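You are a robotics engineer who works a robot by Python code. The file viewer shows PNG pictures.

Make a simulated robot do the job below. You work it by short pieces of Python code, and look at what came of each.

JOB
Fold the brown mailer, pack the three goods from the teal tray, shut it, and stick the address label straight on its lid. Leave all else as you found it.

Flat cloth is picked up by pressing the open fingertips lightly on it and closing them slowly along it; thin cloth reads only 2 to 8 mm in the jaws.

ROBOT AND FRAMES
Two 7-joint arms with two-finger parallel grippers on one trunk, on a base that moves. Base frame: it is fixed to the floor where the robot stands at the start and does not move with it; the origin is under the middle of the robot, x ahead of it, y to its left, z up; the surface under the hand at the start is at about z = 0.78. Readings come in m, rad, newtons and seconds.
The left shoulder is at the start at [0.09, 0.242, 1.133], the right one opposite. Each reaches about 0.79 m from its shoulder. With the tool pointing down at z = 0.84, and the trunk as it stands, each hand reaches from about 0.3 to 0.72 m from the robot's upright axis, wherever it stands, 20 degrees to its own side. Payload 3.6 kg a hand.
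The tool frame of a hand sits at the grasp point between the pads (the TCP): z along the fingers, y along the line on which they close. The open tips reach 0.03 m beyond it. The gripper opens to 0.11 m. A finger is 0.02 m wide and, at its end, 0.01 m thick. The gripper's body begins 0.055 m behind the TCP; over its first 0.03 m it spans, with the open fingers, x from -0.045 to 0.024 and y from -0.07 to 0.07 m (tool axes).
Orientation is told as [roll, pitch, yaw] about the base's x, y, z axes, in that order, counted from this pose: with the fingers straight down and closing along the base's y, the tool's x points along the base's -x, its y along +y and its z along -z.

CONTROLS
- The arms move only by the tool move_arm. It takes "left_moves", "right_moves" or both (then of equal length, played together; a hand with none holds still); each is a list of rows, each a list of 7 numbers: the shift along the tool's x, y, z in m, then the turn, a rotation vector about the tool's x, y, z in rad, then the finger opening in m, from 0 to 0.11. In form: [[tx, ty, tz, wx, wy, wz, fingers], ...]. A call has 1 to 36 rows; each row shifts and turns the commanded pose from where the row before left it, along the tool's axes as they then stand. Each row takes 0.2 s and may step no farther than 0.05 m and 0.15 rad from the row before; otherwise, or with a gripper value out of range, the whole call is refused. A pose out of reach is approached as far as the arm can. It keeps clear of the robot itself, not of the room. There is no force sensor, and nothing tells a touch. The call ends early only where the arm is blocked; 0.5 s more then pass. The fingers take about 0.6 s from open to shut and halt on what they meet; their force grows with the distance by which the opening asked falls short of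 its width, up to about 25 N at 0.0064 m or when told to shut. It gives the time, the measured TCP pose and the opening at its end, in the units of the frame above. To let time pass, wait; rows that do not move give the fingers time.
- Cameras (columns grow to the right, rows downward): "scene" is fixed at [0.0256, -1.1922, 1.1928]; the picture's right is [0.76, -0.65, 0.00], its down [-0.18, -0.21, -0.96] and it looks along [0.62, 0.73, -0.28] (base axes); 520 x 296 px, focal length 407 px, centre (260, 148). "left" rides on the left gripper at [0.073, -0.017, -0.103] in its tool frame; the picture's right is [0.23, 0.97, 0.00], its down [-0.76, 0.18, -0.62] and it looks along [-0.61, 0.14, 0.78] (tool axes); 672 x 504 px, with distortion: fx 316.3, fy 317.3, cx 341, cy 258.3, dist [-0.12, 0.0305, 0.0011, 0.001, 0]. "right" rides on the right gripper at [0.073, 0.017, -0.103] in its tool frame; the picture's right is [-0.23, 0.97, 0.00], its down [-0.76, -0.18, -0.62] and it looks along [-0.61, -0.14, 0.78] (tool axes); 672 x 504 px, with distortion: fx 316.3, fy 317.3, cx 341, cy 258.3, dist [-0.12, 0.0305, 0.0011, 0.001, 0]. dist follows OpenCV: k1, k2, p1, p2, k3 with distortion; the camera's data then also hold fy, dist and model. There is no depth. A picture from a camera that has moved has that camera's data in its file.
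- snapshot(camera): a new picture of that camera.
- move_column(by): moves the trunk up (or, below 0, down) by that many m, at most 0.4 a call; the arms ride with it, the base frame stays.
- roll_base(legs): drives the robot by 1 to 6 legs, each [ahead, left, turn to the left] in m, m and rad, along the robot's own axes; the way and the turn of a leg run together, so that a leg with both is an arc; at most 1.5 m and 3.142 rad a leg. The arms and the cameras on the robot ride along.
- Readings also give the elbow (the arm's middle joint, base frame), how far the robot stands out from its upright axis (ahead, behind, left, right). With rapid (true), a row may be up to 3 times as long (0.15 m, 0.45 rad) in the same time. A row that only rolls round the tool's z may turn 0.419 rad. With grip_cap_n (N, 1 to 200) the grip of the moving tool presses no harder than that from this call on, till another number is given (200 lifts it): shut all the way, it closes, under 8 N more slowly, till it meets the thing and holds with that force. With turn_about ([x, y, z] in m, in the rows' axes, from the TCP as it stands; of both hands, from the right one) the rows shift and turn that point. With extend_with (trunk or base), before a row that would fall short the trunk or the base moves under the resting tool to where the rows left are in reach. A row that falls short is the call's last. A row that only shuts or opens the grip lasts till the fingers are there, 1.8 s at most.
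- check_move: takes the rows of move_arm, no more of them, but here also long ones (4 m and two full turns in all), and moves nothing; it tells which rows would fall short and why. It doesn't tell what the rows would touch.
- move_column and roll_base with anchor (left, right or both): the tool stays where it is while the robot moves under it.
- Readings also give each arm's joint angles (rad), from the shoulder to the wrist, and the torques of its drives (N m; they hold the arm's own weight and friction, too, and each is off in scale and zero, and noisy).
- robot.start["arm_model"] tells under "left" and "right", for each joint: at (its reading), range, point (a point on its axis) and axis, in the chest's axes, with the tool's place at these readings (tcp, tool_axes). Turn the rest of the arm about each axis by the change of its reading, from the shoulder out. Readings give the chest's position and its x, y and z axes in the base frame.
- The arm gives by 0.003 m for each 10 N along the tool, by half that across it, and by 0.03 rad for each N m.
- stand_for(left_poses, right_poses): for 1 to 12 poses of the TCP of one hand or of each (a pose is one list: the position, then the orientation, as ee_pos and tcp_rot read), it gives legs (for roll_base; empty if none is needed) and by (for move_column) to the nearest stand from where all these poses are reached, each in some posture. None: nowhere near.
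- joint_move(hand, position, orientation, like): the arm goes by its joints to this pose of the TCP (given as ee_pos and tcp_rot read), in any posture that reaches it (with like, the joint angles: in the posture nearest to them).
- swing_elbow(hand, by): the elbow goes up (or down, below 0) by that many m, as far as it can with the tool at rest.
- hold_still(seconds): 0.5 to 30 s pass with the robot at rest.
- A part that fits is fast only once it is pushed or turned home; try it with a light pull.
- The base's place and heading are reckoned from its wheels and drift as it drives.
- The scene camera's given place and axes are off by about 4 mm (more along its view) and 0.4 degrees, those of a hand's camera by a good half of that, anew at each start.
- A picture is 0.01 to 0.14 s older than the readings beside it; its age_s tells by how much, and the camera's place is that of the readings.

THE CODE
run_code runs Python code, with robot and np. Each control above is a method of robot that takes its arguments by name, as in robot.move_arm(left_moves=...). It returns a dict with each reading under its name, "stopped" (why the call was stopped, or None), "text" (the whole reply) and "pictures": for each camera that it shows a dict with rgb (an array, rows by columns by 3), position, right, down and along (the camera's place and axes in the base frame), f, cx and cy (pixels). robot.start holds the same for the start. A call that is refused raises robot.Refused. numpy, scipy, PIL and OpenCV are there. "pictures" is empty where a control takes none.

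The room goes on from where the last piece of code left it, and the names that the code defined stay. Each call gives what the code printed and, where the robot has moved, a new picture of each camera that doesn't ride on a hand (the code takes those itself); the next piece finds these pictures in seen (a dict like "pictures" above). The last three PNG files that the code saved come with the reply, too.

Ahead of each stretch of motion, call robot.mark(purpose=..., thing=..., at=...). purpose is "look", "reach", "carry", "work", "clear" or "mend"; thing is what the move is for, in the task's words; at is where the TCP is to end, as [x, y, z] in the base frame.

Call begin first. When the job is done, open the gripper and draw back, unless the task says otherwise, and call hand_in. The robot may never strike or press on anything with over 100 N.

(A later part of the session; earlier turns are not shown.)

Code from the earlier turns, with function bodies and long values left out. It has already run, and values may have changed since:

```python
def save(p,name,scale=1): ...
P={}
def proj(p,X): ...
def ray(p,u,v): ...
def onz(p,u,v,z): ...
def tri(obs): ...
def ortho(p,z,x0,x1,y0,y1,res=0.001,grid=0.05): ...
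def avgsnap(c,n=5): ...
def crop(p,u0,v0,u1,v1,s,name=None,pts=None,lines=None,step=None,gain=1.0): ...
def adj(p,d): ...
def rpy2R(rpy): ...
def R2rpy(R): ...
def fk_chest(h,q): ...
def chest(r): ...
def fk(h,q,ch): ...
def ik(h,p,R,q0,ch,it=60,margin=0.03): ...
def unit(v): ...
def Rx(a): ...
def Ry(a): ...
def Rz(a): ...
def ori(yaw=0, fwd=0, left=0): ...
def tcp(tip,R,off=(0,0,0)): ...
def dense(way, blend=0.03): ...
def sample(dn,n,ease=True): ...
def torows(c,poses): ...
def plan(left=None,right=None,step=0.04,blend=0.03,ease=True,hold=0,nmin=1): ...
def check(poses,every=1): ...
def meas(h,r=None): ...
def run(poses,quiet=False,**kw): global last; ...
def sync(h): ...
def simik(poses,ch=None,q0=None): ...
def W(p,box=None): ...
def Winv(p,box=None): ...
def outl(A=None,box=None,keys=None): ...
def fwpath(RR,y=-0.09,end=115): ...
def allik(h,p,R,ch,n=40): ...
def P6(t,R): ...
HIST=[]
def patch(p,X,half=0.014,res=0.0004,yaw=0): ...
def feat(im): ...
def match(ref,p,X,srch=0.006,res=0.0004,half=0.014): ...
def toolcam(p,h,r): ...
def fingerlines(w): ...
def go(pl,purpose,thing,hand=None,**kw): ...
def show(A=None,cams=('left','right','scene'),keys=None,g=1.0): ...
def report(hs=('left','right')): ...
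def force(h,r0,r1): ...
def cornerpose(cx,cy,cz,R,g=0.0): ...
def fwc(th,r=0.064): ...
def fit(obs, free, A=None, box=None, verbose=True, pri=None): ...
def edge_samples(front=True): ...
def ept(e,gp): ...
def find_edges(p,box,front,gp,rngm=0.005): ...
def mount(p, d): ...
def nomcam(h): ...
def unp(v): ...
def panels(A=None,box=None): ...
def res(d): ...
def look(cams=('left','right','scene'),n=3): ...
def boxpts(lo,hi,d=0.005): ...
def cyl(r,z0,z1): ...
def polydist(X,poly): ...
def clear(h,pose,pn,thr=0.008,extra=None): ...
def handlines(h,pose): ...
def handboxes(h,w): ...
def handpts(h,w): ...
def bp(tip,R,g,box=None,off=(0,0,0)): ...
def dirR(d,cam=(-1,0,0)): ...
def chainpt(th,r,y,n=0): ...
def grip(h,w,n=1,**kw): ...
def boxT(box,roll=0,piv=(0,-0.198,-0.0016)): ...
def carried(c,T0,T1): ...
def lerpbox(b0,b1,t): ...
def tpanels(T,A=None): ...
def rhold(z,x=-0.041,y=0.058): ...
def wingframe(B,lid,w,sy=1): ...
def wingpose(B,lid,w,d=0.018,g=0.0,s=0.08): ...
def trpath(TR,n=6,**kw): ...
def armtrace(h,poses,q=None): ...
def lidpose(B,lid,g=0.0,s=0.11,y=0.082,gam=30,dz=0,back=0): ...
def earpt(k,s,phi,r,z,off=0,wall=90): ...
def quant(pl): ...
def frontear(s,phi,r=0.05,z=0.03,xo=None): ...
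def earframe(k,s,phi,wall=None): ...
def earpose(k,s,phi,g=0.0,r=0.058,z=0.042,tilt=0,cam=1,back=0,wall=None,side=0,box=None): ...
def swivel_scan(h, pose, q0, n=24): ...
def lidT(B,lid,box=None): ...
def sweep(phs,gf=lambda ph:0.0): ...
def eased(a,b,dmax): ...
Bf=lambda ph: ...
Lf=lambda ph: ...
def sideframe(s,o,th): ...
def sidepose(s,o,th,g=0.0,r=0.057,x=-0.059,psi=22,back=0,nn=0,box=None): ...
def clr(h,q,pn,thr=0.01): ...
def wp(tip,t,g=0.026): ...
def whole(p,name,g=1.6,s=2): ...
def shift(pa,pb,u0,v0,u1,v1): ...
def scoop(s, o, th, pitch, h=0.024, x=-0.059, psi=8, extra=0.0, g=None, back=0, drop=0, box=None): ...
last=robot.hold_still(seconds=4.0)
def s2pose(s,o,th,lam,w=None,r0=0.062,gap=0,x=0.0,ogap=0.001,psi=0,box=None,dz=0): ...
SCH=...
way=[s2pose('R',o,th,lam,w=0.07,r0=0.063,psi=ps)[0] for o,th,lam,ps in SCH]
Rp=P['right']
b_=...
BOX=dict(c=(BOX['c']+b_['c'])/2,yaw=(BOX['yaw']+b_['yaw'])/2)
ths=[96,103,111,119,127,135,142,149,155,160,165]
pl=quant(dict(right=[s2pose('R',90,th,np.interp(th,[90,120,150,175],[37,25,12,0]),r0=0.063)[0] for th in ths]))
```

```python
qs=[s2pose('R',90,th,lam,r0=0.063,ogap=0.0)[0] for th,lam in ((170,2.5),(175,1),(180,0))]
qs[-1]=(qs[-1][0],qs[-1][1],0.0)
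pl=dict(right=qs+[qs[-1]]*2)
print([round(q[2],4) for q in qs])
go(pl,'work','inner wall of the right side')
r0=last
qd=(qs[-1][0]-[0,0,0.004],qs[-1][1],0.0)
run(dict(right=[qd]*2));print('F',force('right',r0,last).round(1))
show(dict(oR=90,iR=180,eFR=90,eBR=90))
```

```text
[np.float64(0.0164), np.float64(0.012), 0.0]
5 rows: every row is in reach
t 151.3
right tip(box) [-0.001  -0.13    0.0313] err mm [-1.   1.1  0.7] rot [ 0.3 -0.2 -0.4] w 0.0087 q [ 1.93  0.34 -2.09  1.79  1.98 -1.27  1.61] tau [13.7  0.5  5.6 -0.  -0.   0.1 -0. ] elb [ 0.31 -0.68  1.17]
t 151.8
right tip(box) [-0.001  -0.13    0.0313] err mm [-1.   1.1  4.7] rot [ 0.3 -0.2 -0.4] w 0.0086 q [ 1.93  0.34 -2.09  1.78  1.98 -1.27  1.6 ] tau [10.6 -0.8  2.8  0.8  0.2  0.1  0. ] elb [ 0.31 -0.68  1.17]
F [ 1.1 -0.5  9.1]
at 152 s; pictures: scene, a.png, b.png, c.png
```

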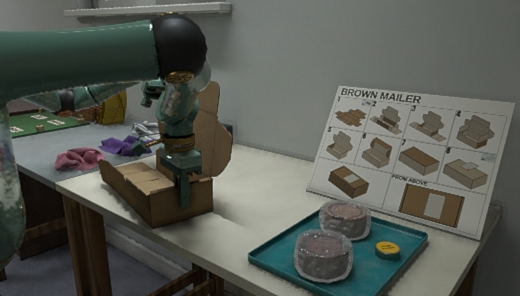

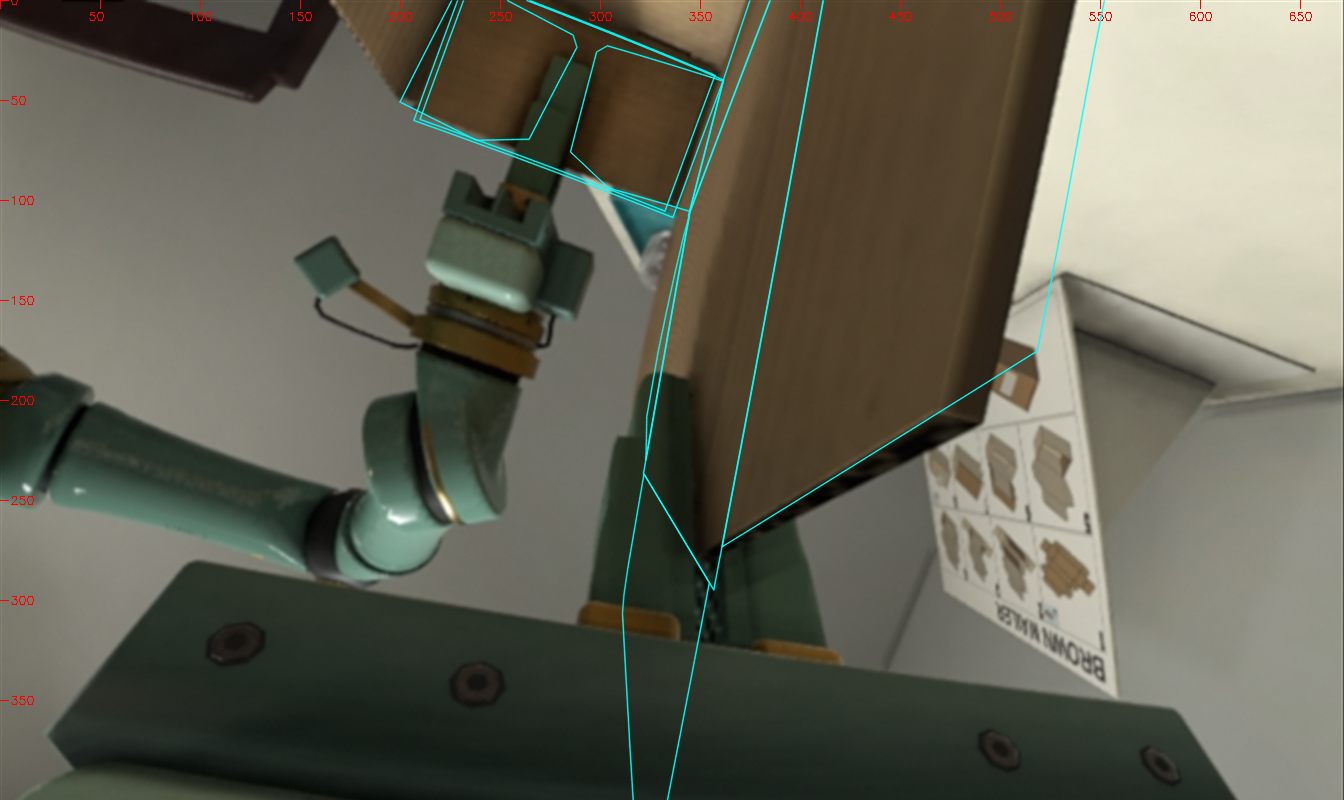

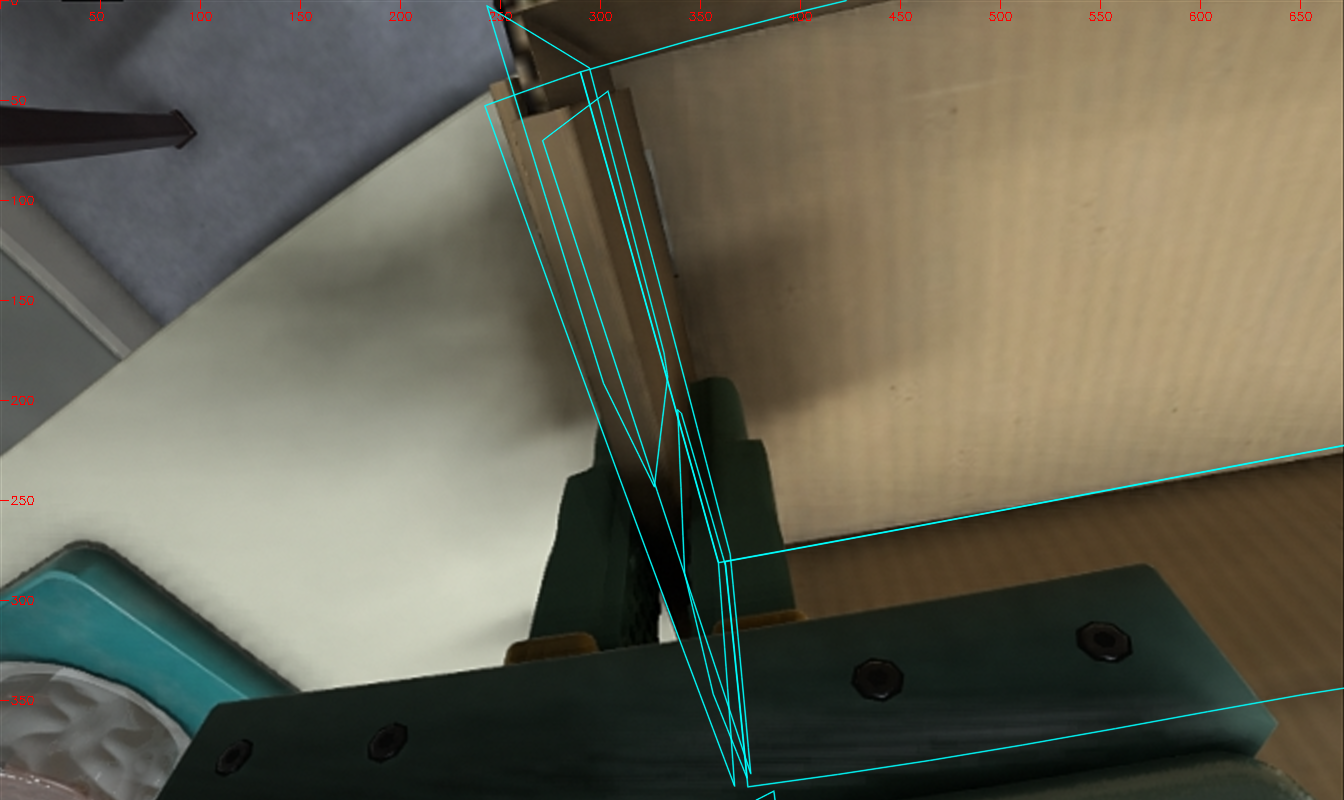

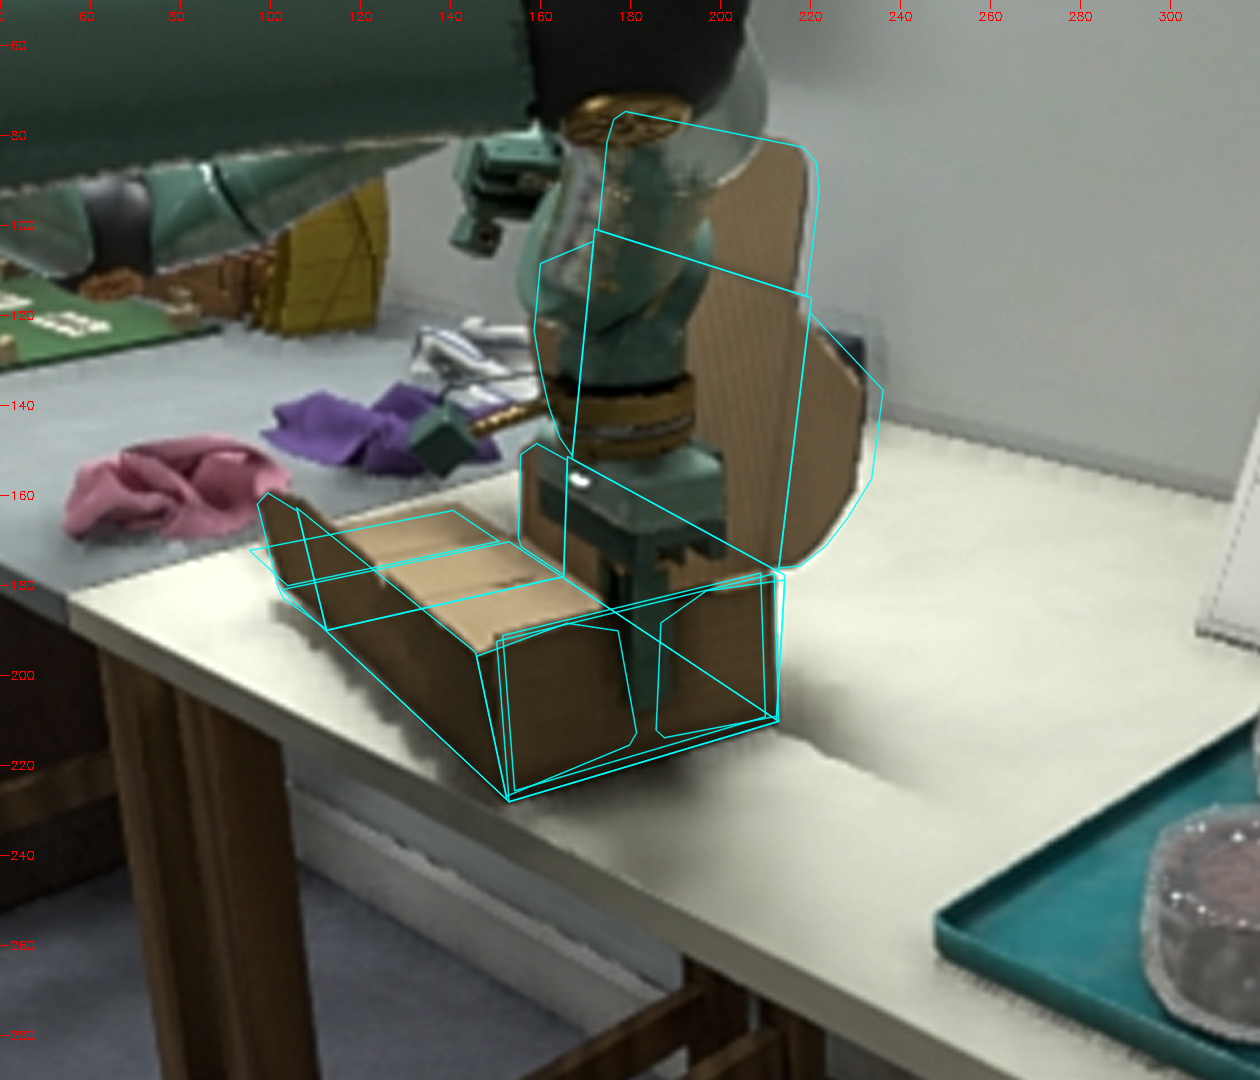

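```python
crop(P['right'],230,0,380,190,6,'c.png',gain=1.6)
q0=(qs[-1][0],qs[-1][1],0.028)
robot.mark(purpose='work',thing='check that the right tabs hold',at=[float(x) for x in q0[0]])
run(dict(right=[q0]*3))
look(('left','right'))
crop(P['right'],230,0,420,330,3.6,'a.png',gain=1.6);crop(P['left'],190,0,380,120,7,'b.png',gain=1.6)
```

```text
t 152.5
right tip(box) [-0.001  -0.1293  0.0299] err mm [-1.   1.7 -0.7] rot [ 0.3 -0.4  0.1] w 0.0279 q [ 1.92  0.33 -2.09  1.79  1.97 -1.27  1.6 ] tau [14.5  0.9  5.3 -0.4 -0.  -0.2  0.1] elb [ 0.31 -0.68  1.17]
at 153 s; pictures: scene, c.png, a.png, b.png
```

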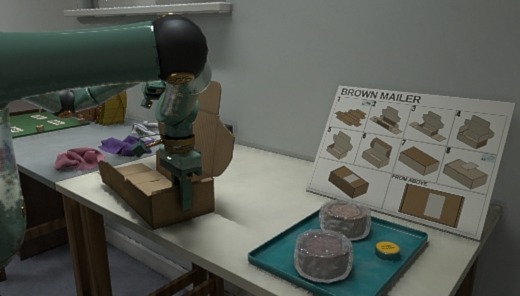

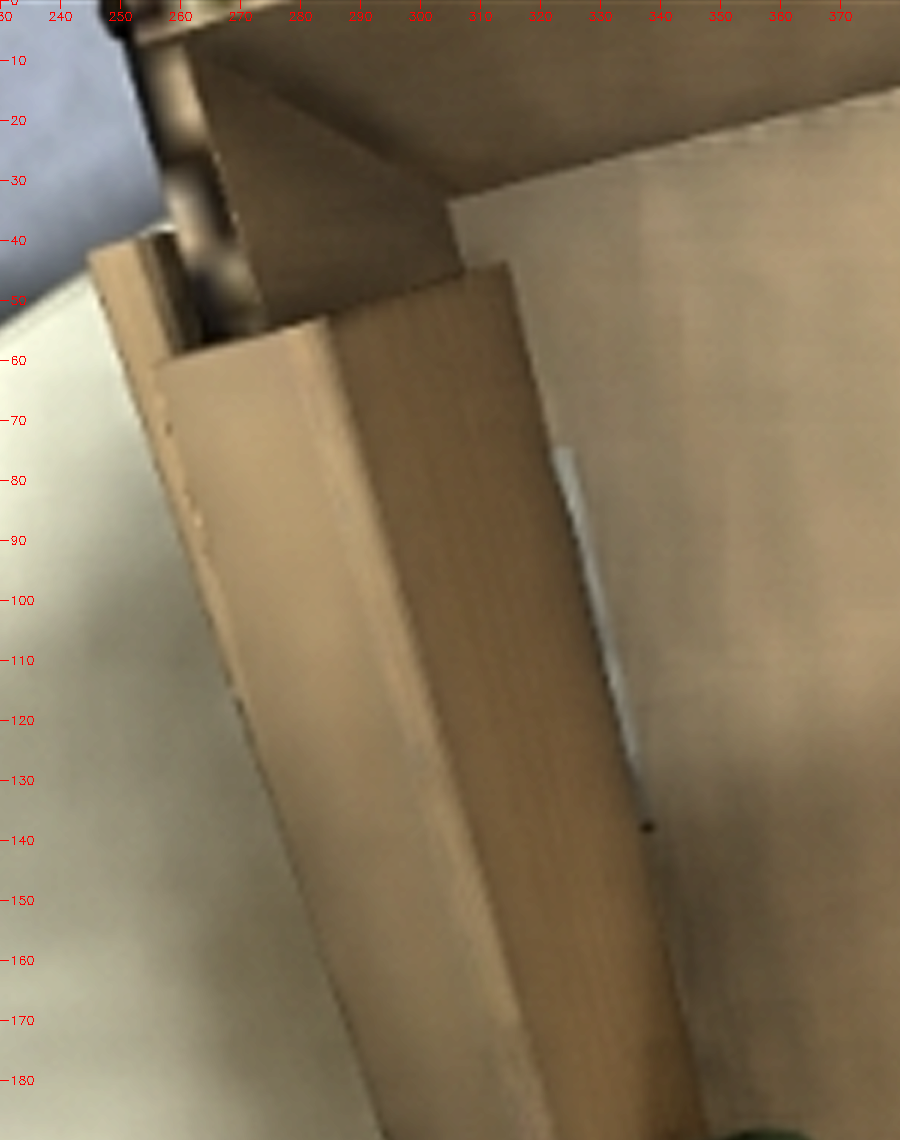

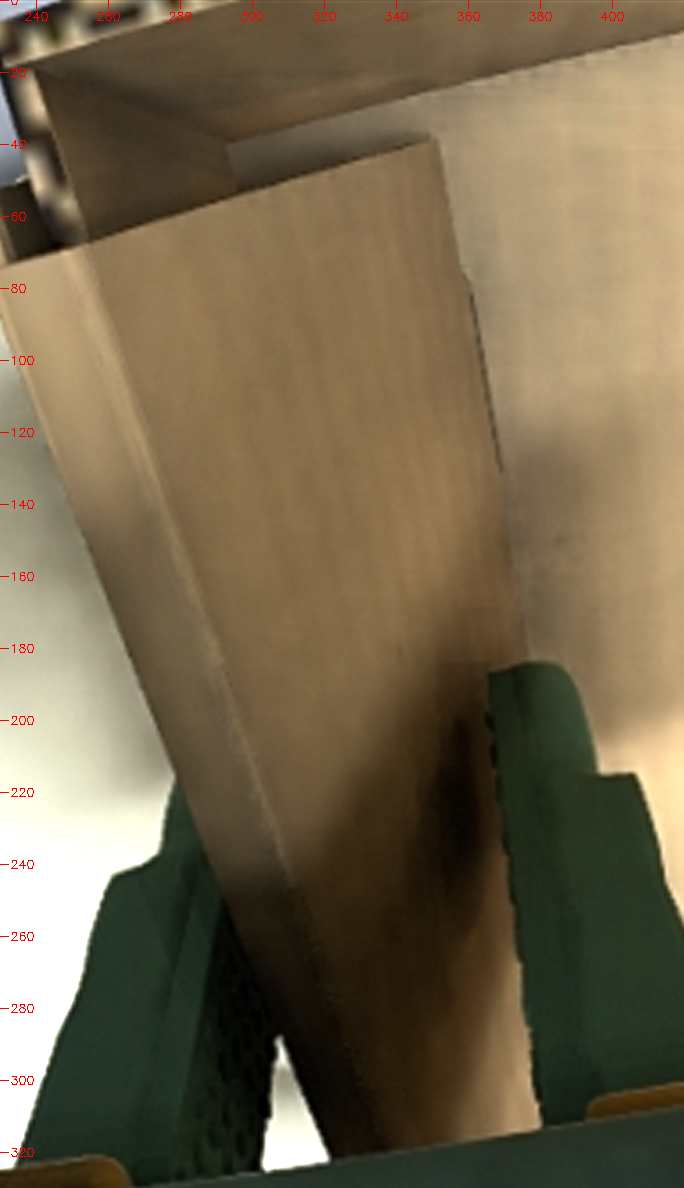

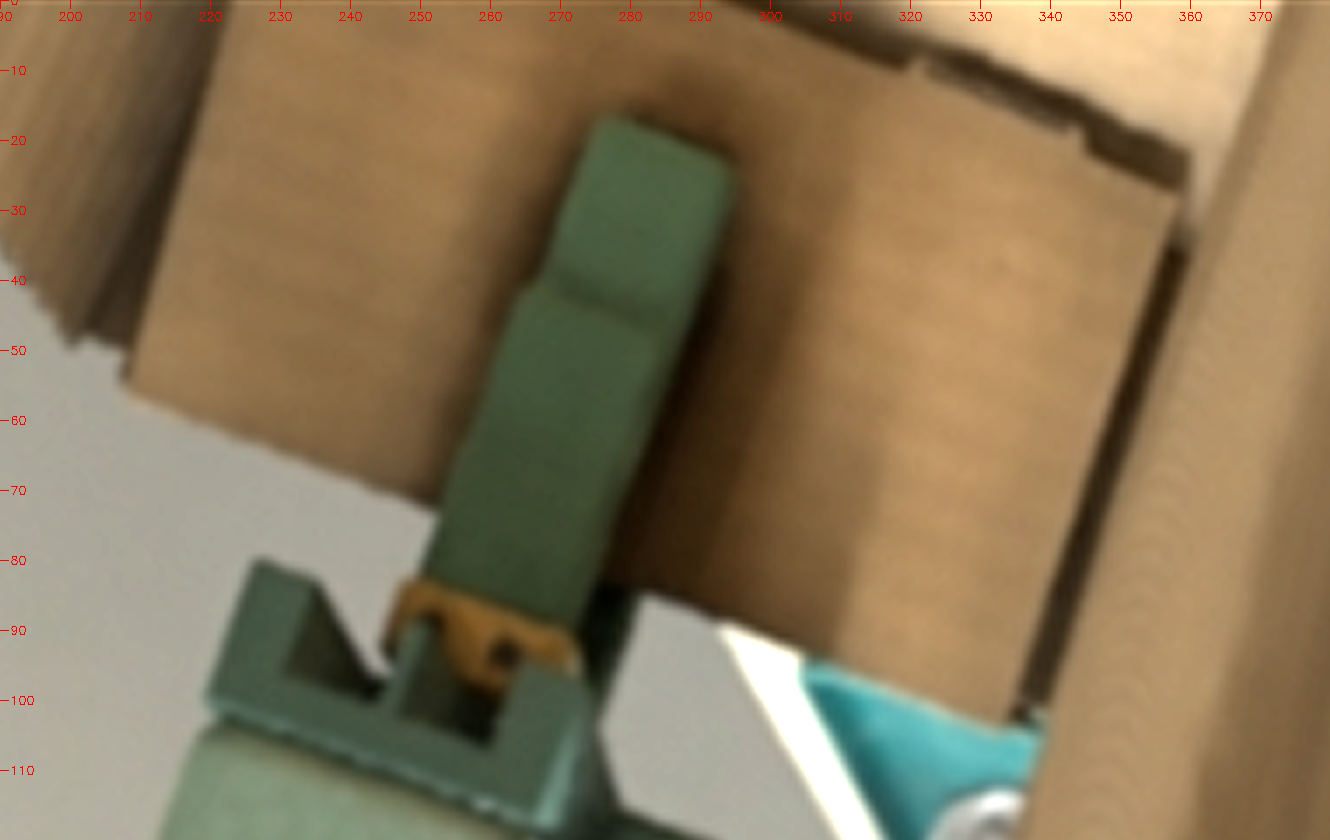

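```python
Hs=HIST[-2]
crop(Hs['left'],270,0,380,110,10,'a.png',gain=1.7)
crop(Hs['scene'],140,170,225,235,14,'b.png',gain=2.0)
crop(HIST[36]['right'],600,110,650,210,10,'c.png',gain=1.0)
```

```text
at 153 s; pictures: a.png, b.png, c.png
```

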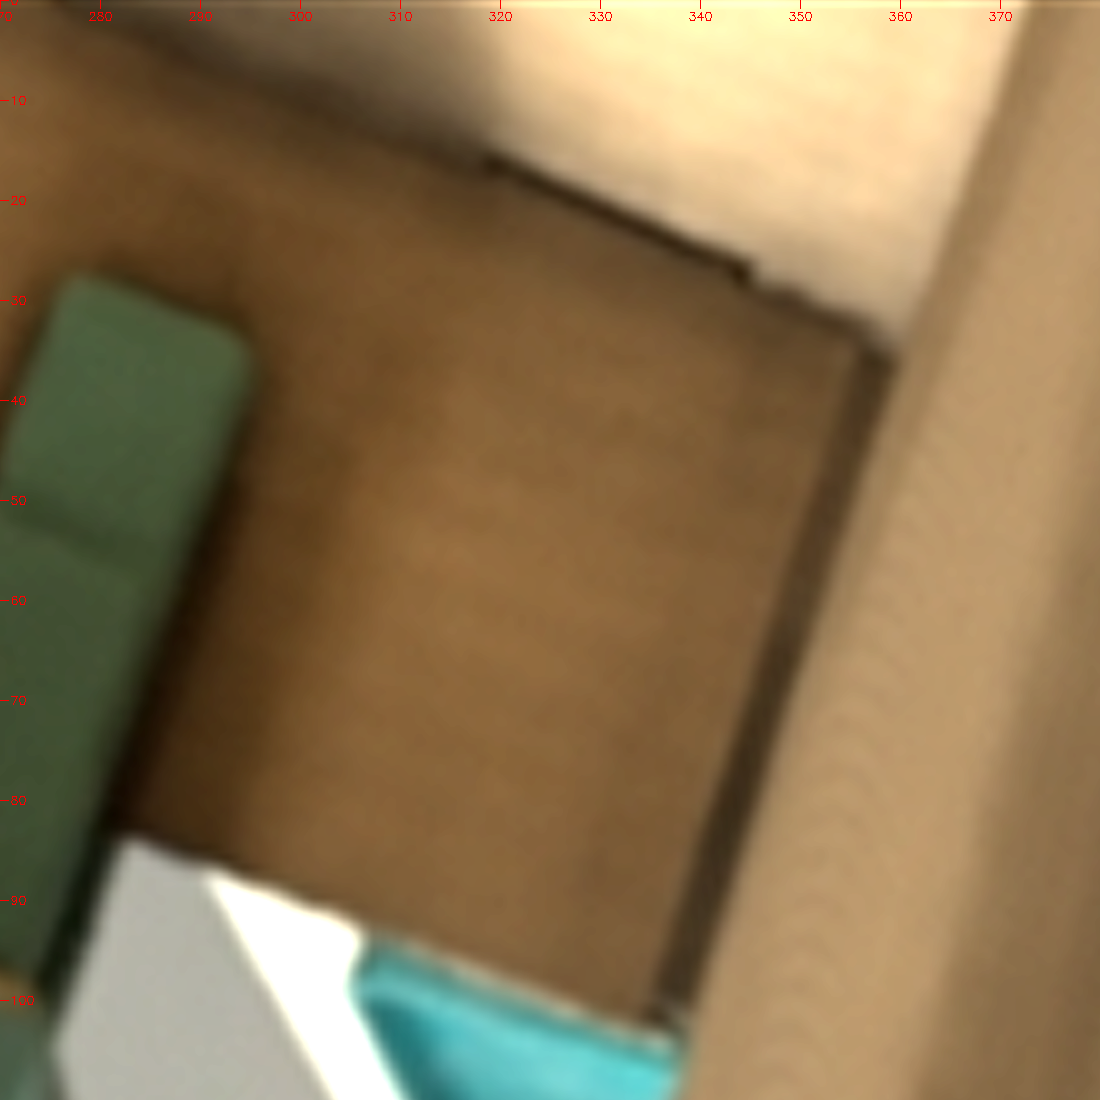

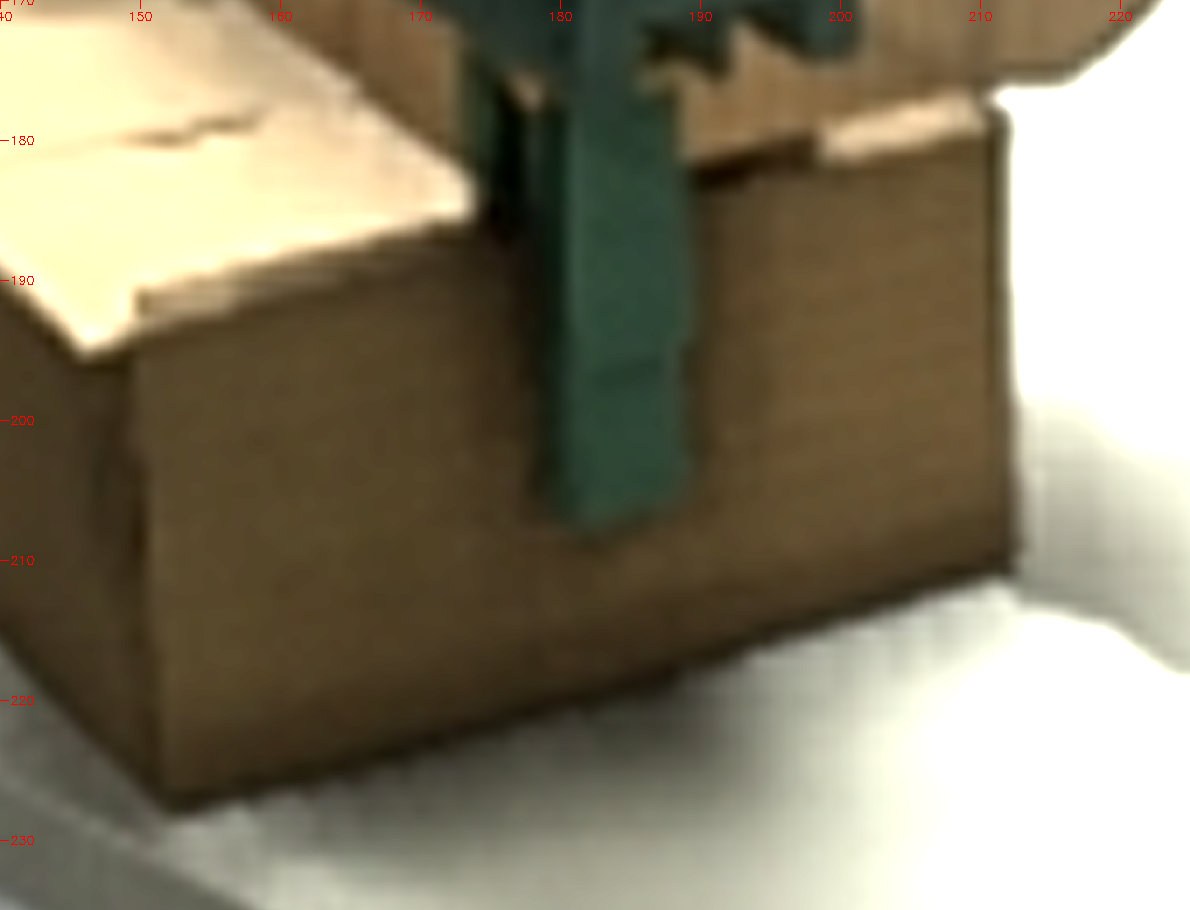

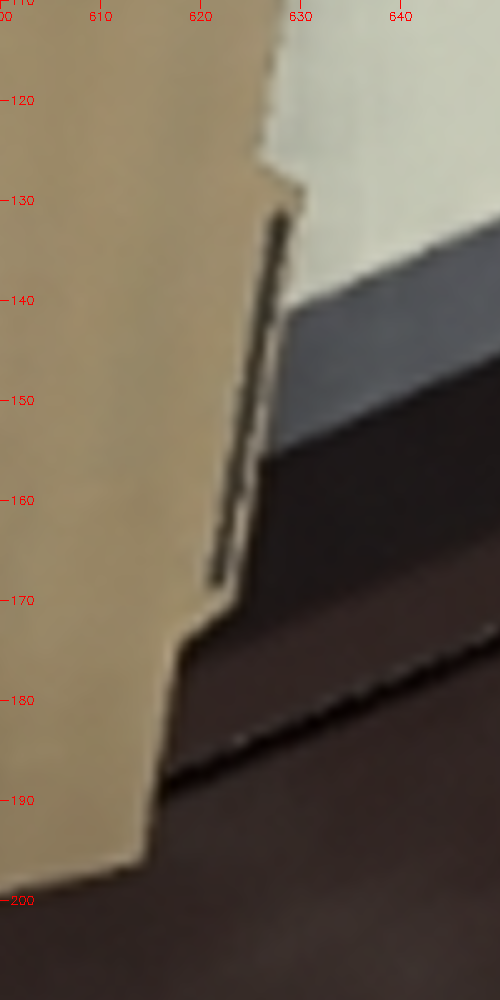

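```python
pq,Rq_,_=qs[-1];pq=pq+Rz(BOX['yaw'])@[0,0.0008,0]
robot.mark(purpose='work',thing='press the right inner wall home',at=[float(x) for x in pq-[0,0,0.015]])
run(dict(right=[(pq,Rq_,0.005)]*3));r0=last
run(dict(right=[(pq-[0,0,dz],Rq_,0.005) for dz in (0.004,0.008,0.012,0.015,0.015)]));print('F',force('right',r0,last).round(1))
look(('left','right'))
crop(P['right'],230,0,380,190,6,'a.png',gain=1.6);crop(P['left'],270,0,380,110,10,'b.png',gain=1.7)
```

```text
t 153.7
right tip(box) [-0.0004 -0.1298  0.0274] err mm [-0.3  0.4 -3.2] rot [ 0.3  0.1 -0.2] w 0.0087 q [ 1.92  0.33 -2.09  1.78  1.98 -1.27  1.6 ] tau [15.7 -0.   7.5 -0.1  0.   0.5 -0. ] elb [ 0.31 -0.68  1.17]
t 155.4
right tip(box) [ 0.0003 -0.13    0.021 ] err mm [0.2 0.1 5.4] rot [ 0.5 -0.1 -0.3] w 0.0091 q [ 1.91  0.32 -2.11  1.77  1.96 -1.24  1.59] tau [10.1 -0.6  3.9  0.5  0.   0.6 -0.1] elb [ 0.31 -0.68  1.16]
F [-0.3 -0.7 14.4]
at 155 s; pictures: scene, a.png, b.png
```

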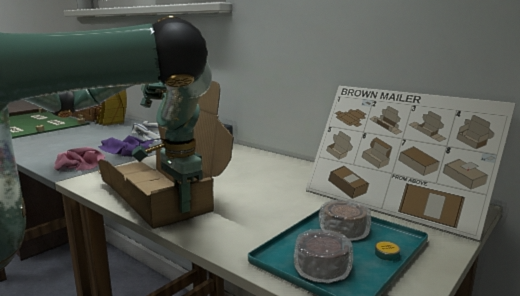

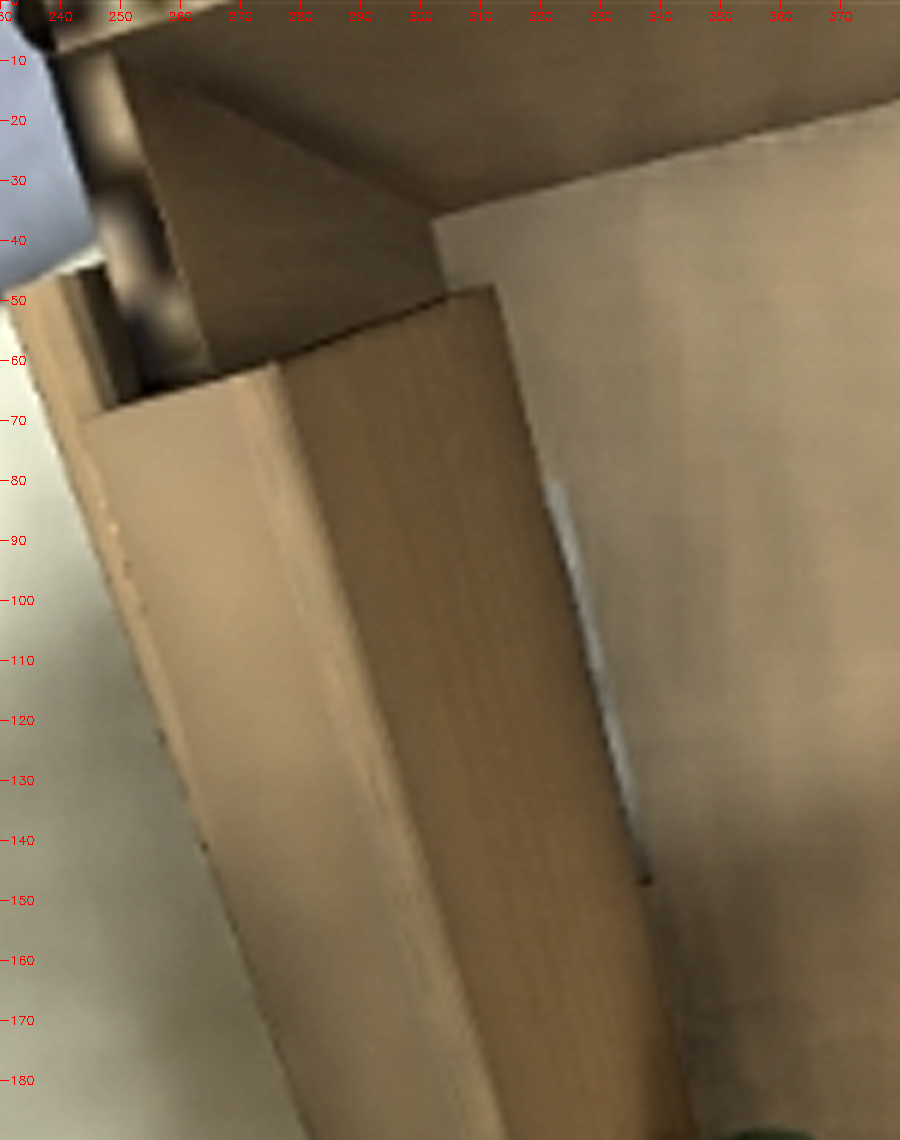

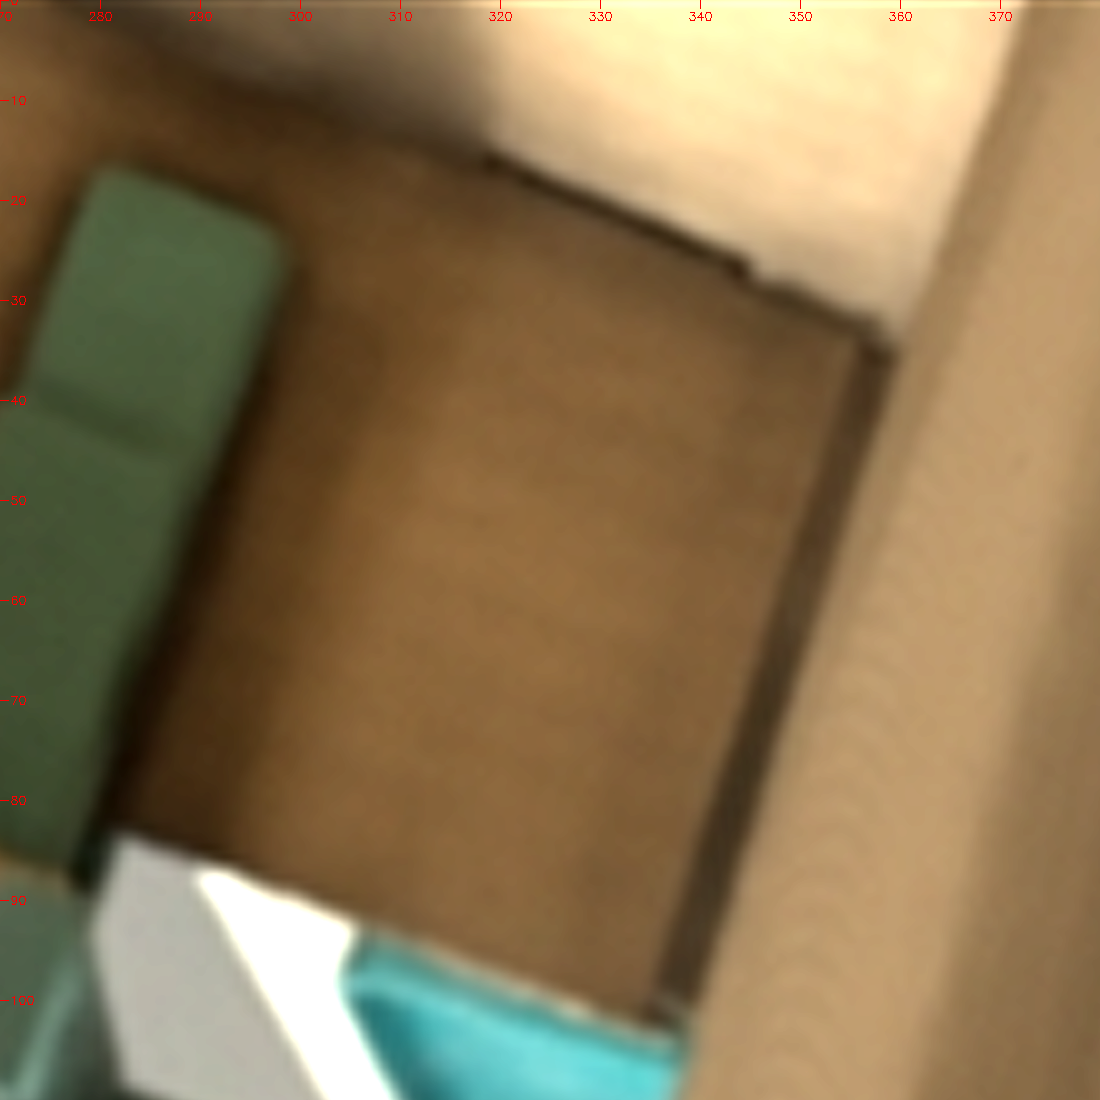

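```python
print(last['text']);print(r0['text'][-300:])
A_=HIST[-3]['left'];B_=HIST[-1]['left']
for nm,bx in dict(top=(303,88,332,106),bottom=(345,25,357,37),slot=(315,8,348,32),tray=(304,98,330,125),frontcorner=(190,35,215,62),wallside=(338,50,356,90)).items():
    try: print(nm,shift(A_,B_,*bx))
    except Exception as e: print(nm,'fail')
```

```text
time_s: 155.4
left_ee_pos: [0.5501, -0.2247, 0.9935]
left_tcp_rot: [-0.288, -1.02, -1.391]
left_gripper_width: 0.0026
left_joint angles: [0.976, 0.777, -0.536, 1.688, 2.363, -1.611, -0.257]
left_joint torques: [16.62, 3.37, 0.62, 4.5, 0.74, 0.81, -0.07]
left_elbow: [0.3564, 0.0976, 0.9859]
right_ee_pos: [0.4349, -0.4552, 0.835]
right_tcp_rot: [0.009, -0.002, -0.067]
right_gripper_width: 0.0091
right_joint angles: [1.913, 0.325, -2.11, 1.77, 1.963, -1.237, 1.587]
right_joint torques: [10.11, -0.6, 3.87, 0.49, 0.0, 0.56, -0.14]
right_elbow: [0.3116, -0.6789, 1.1635]
right joints allow a turn about the tool's z of: [1.745, -4.712]
trunk travel left (down, up): [-0.251, 0.513]
robot x, y, heading: [-0.0058, -0.2787, -0.212]
stands out: [0.585, 0.295, 0.528, 0.386]
chest position: [0.0637, -0.2994, 1.1371]
chest axes: [[0.958, -0.2104, -0.1949], [0.2145, 0.9767, -0.0002], [0.1904, -0.0416, 0.9808]]
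tool's z of: [1.745, -4.887]
trunk travel left (down, up): [-0.251, 0.513]
robot x, y, heading: [-0.0058, -0.2787, -0.212]
stands out: [0.586, 0.295, 0.528, 0.388]
chest position: [0.0646, -0.3001, 1.1379]
chest axes: [[0.9579, -0.2105, -0.1954], [0.2146, 0.9767, -0.0001], [0.1909, -0.0418, 0.9807]]
top (array([-1.03, -0.51]), 0.996)
bottom (array([-0.28, -0.4 ]), 0.997)
slot (array([-0.15, -0.22]), 0.999)
tray (array([-1.08, -0.51]), 0.999)
frontcorner (array([-0.29, -0.1 ]), 0.998)
wallside (array([-0.01,  0.12]), 0.997)
at 155 s; pictures: none, as the robot has not moved
```

```python
pq2=pq-[0,0,0.010]
robot.mark(purpose='work',thing='check that the right tabs hold',at=[float(x) for x in pq2])
run(dict(right=[(pq2,Rq_,0.017)]*2))
look(('left','right'))
crop(P['right'],230,0,380,190,6,'a.png',gain=1.6);crop(P['left'],270,0,380,110,10,'b.png',gain=1.7)
H=HIST[36]['right']
print([Winv(onz(H,u,v,0.784)).round(4) for u,v in ((290.5,50),(298.5,47.5),(306.5,46),(471,46),(483,46),(639,46))])
```

```text
t 156.1
right tip(box) [-0.0023 -0.1297  0.0203] err mm [-2.4  0.8 -0.3] rot [-0.1 -0.2 -0.3] w 0.0175 q [ 1.92  0.32 -2.12  1.78  1.96 -1.24  1.6 ] tau [15.4  1.3  6.5 -0.5 -0.1  0.   0. ] elb [ 0.31 -0.68  1.16]
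[array([ 0.0541, -0.1298,  0.    ]), array([ 0.0541, -0.1342,  0.    ]), array([ 0.0536, -0.1385,  0.    ]), array([ 0.0326, -0.221 ,  0.    ]), array([ 0.0312, -0.2271,  0.    ]), array([ 0.0135, -0.3081,  0.    ])]
at 156 s; pictures: scene, a.png, b.png
```

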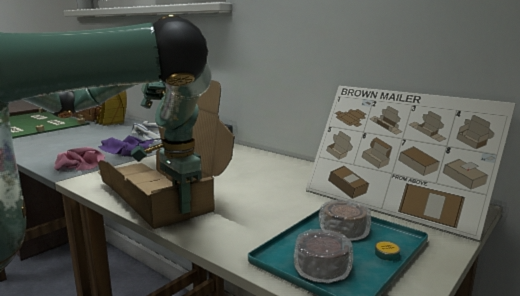

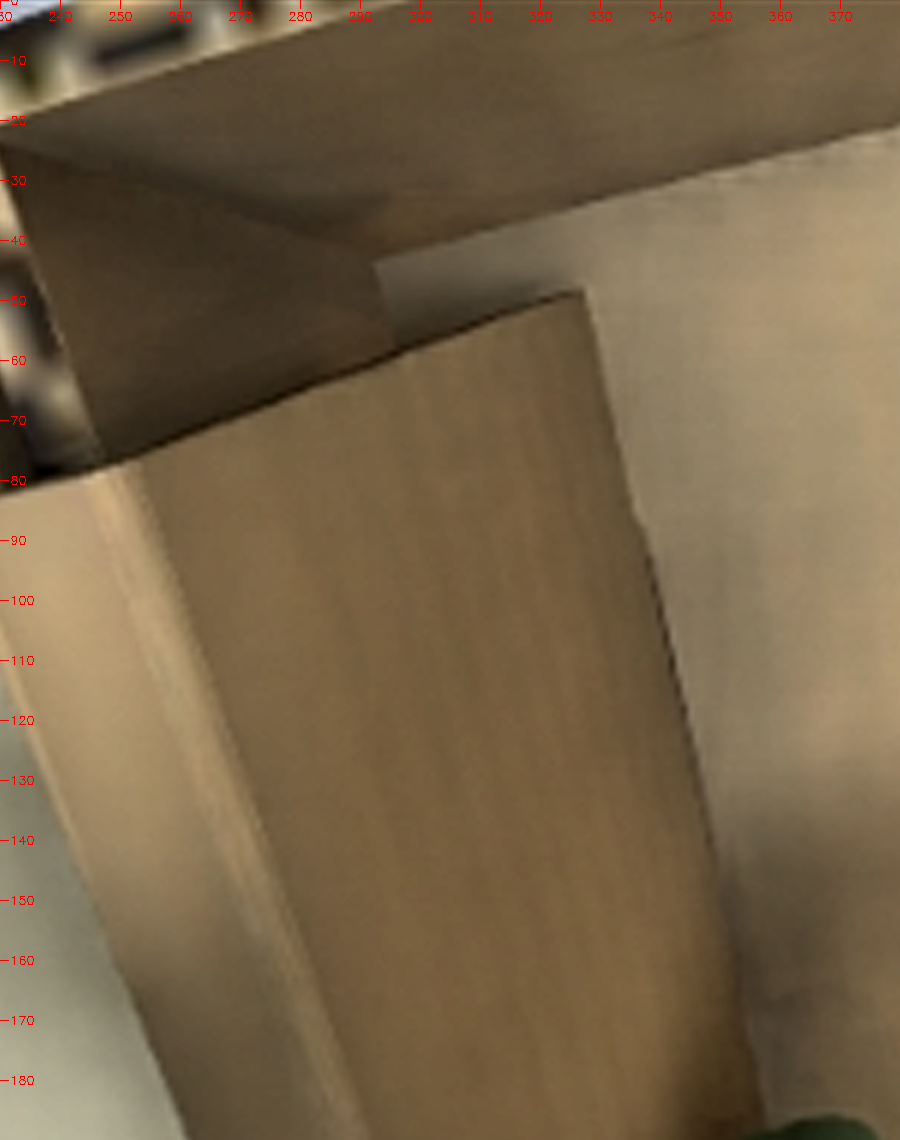

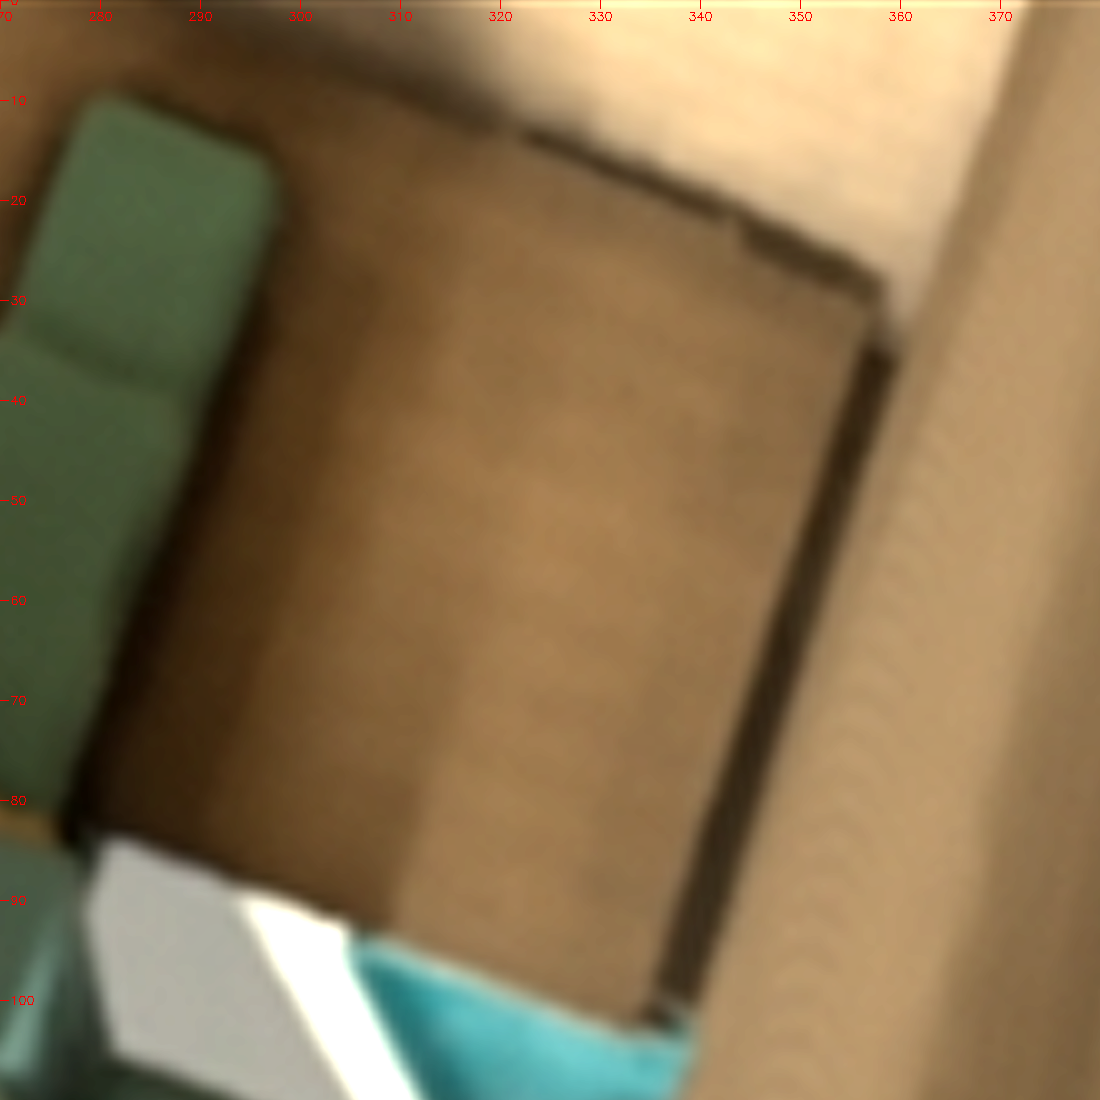

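```python
def wallgrip(s,z,g,psi=0,roll=0,x=0.0,y=0.1298,box=None,about=0.05):
    sy=1 if s=='L' else -1
    Rb=Rx(roll*sy)@ori(0,psi)   # roll>0: tips outward
    piv=np.array([x,sy*y,about]);tip=piv+Rx(roll*sy)@(np.array([x,sy*y,z])-piv)
    return bp(tip,Rb,g,box=box)
q=wallgrip('R',0.013,0.0175,psi=19,roll=2,x=-0.001);print(Winv(q[0]+0.03*q[1][:,2]).round(4),q[1][:,2].round(3))
pl=plan(right=[wallgrip('R',0.0135,0.0175,psi=19,x=-0.001)],step=0.025)
print(clr('right',pl['right'][-1],panels(dict(oR=90,iR=180,eFR=90,eBR=90)),0.02))
go(pl,'work','press the right inner wall home')
run(dict(right=[wallgrip('R',0.0135,0.005,psi=19,x=-0.001,roll=1)]*2));r0=last
run(dict(right=[wallgrip('R',z,0.005,psi=19,x=-0.001,roll=2) for z in (0.009,0.004,0.0,-0.002,-0.002)]));print('F',force('right',r0,last).round(1))
look()
crop(P['right'],200,0,420,330,3.6,'a.png',gain=1.6);crop(P['left'],170,0,380,150,6,'b.png',gain=1.7);crop(P['scene'],120,140,225,235,10,'c.png',gain=2.0)
```

```text
[-0.001  -0.1311  0.013 ] [ 0.323 -0.053 -0.945]
{'fP-base': 10, 'fP-eFR': 10, 'fP-eBR': 10, 'fP-oR': 13, 'fP-iR': 8, 'fP-tabletop': 13, 'fM-base': 11, 'fM-eFR': 8, 'fM-eBR': 8, 'fM-oR': 5, 'fM-iR': 10, 'fM-tabletop': 13, 'body-eFR': 5, 'body-oR': 4, 'body-iR': 3}
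5 rows: every row is in reach
t 157.5
right tip(box) [-0.0012 -0.1283  0.0151] err mm [-0.2  1.4  1.5] rot [ 0.4 -0.2 -0.3] w 0.0172 q [ 1.93  0.35 -2.19  2.04  1.38 -1.19  2.08] tau [13.2  1.1  5.3  0.3 -0.  -0.1  0. ] elb [ 0.31 -0.69  1.17]
t 158.2
right tip(box) [-0.0015 -0.1296  0.0135] err mm [-0.6  0.4 -0.1] rot [ 1.  -0.3 -0.3] w 0.009 q [ 1.93  0.34 -2.2   2.04  1.38 -1.2   2.08] tau [13.  -0.   6.1  0.9 -0.3  0.1 -0.1] elb [ 0.31 -0.69  1.17]
t 159.3
right tip(box) [-0.0015 -0.13    0.0071] err mm [-0.5  0.9  9. ] rot [ 1.4 -0.2  0.1] w 0.0095 q [ 1.92  0.34 -2.2   2.02  1.37 -1.2   2.07] tau [ 5.6 -1.5 -0.1  0.8  0.5  0.4 -0.2] elb [ 0.31 -0.69  1.16]
F [-2.4  0.5 22. ]
at 159 s; pictures: scene, a.png, b.png, c.png
```

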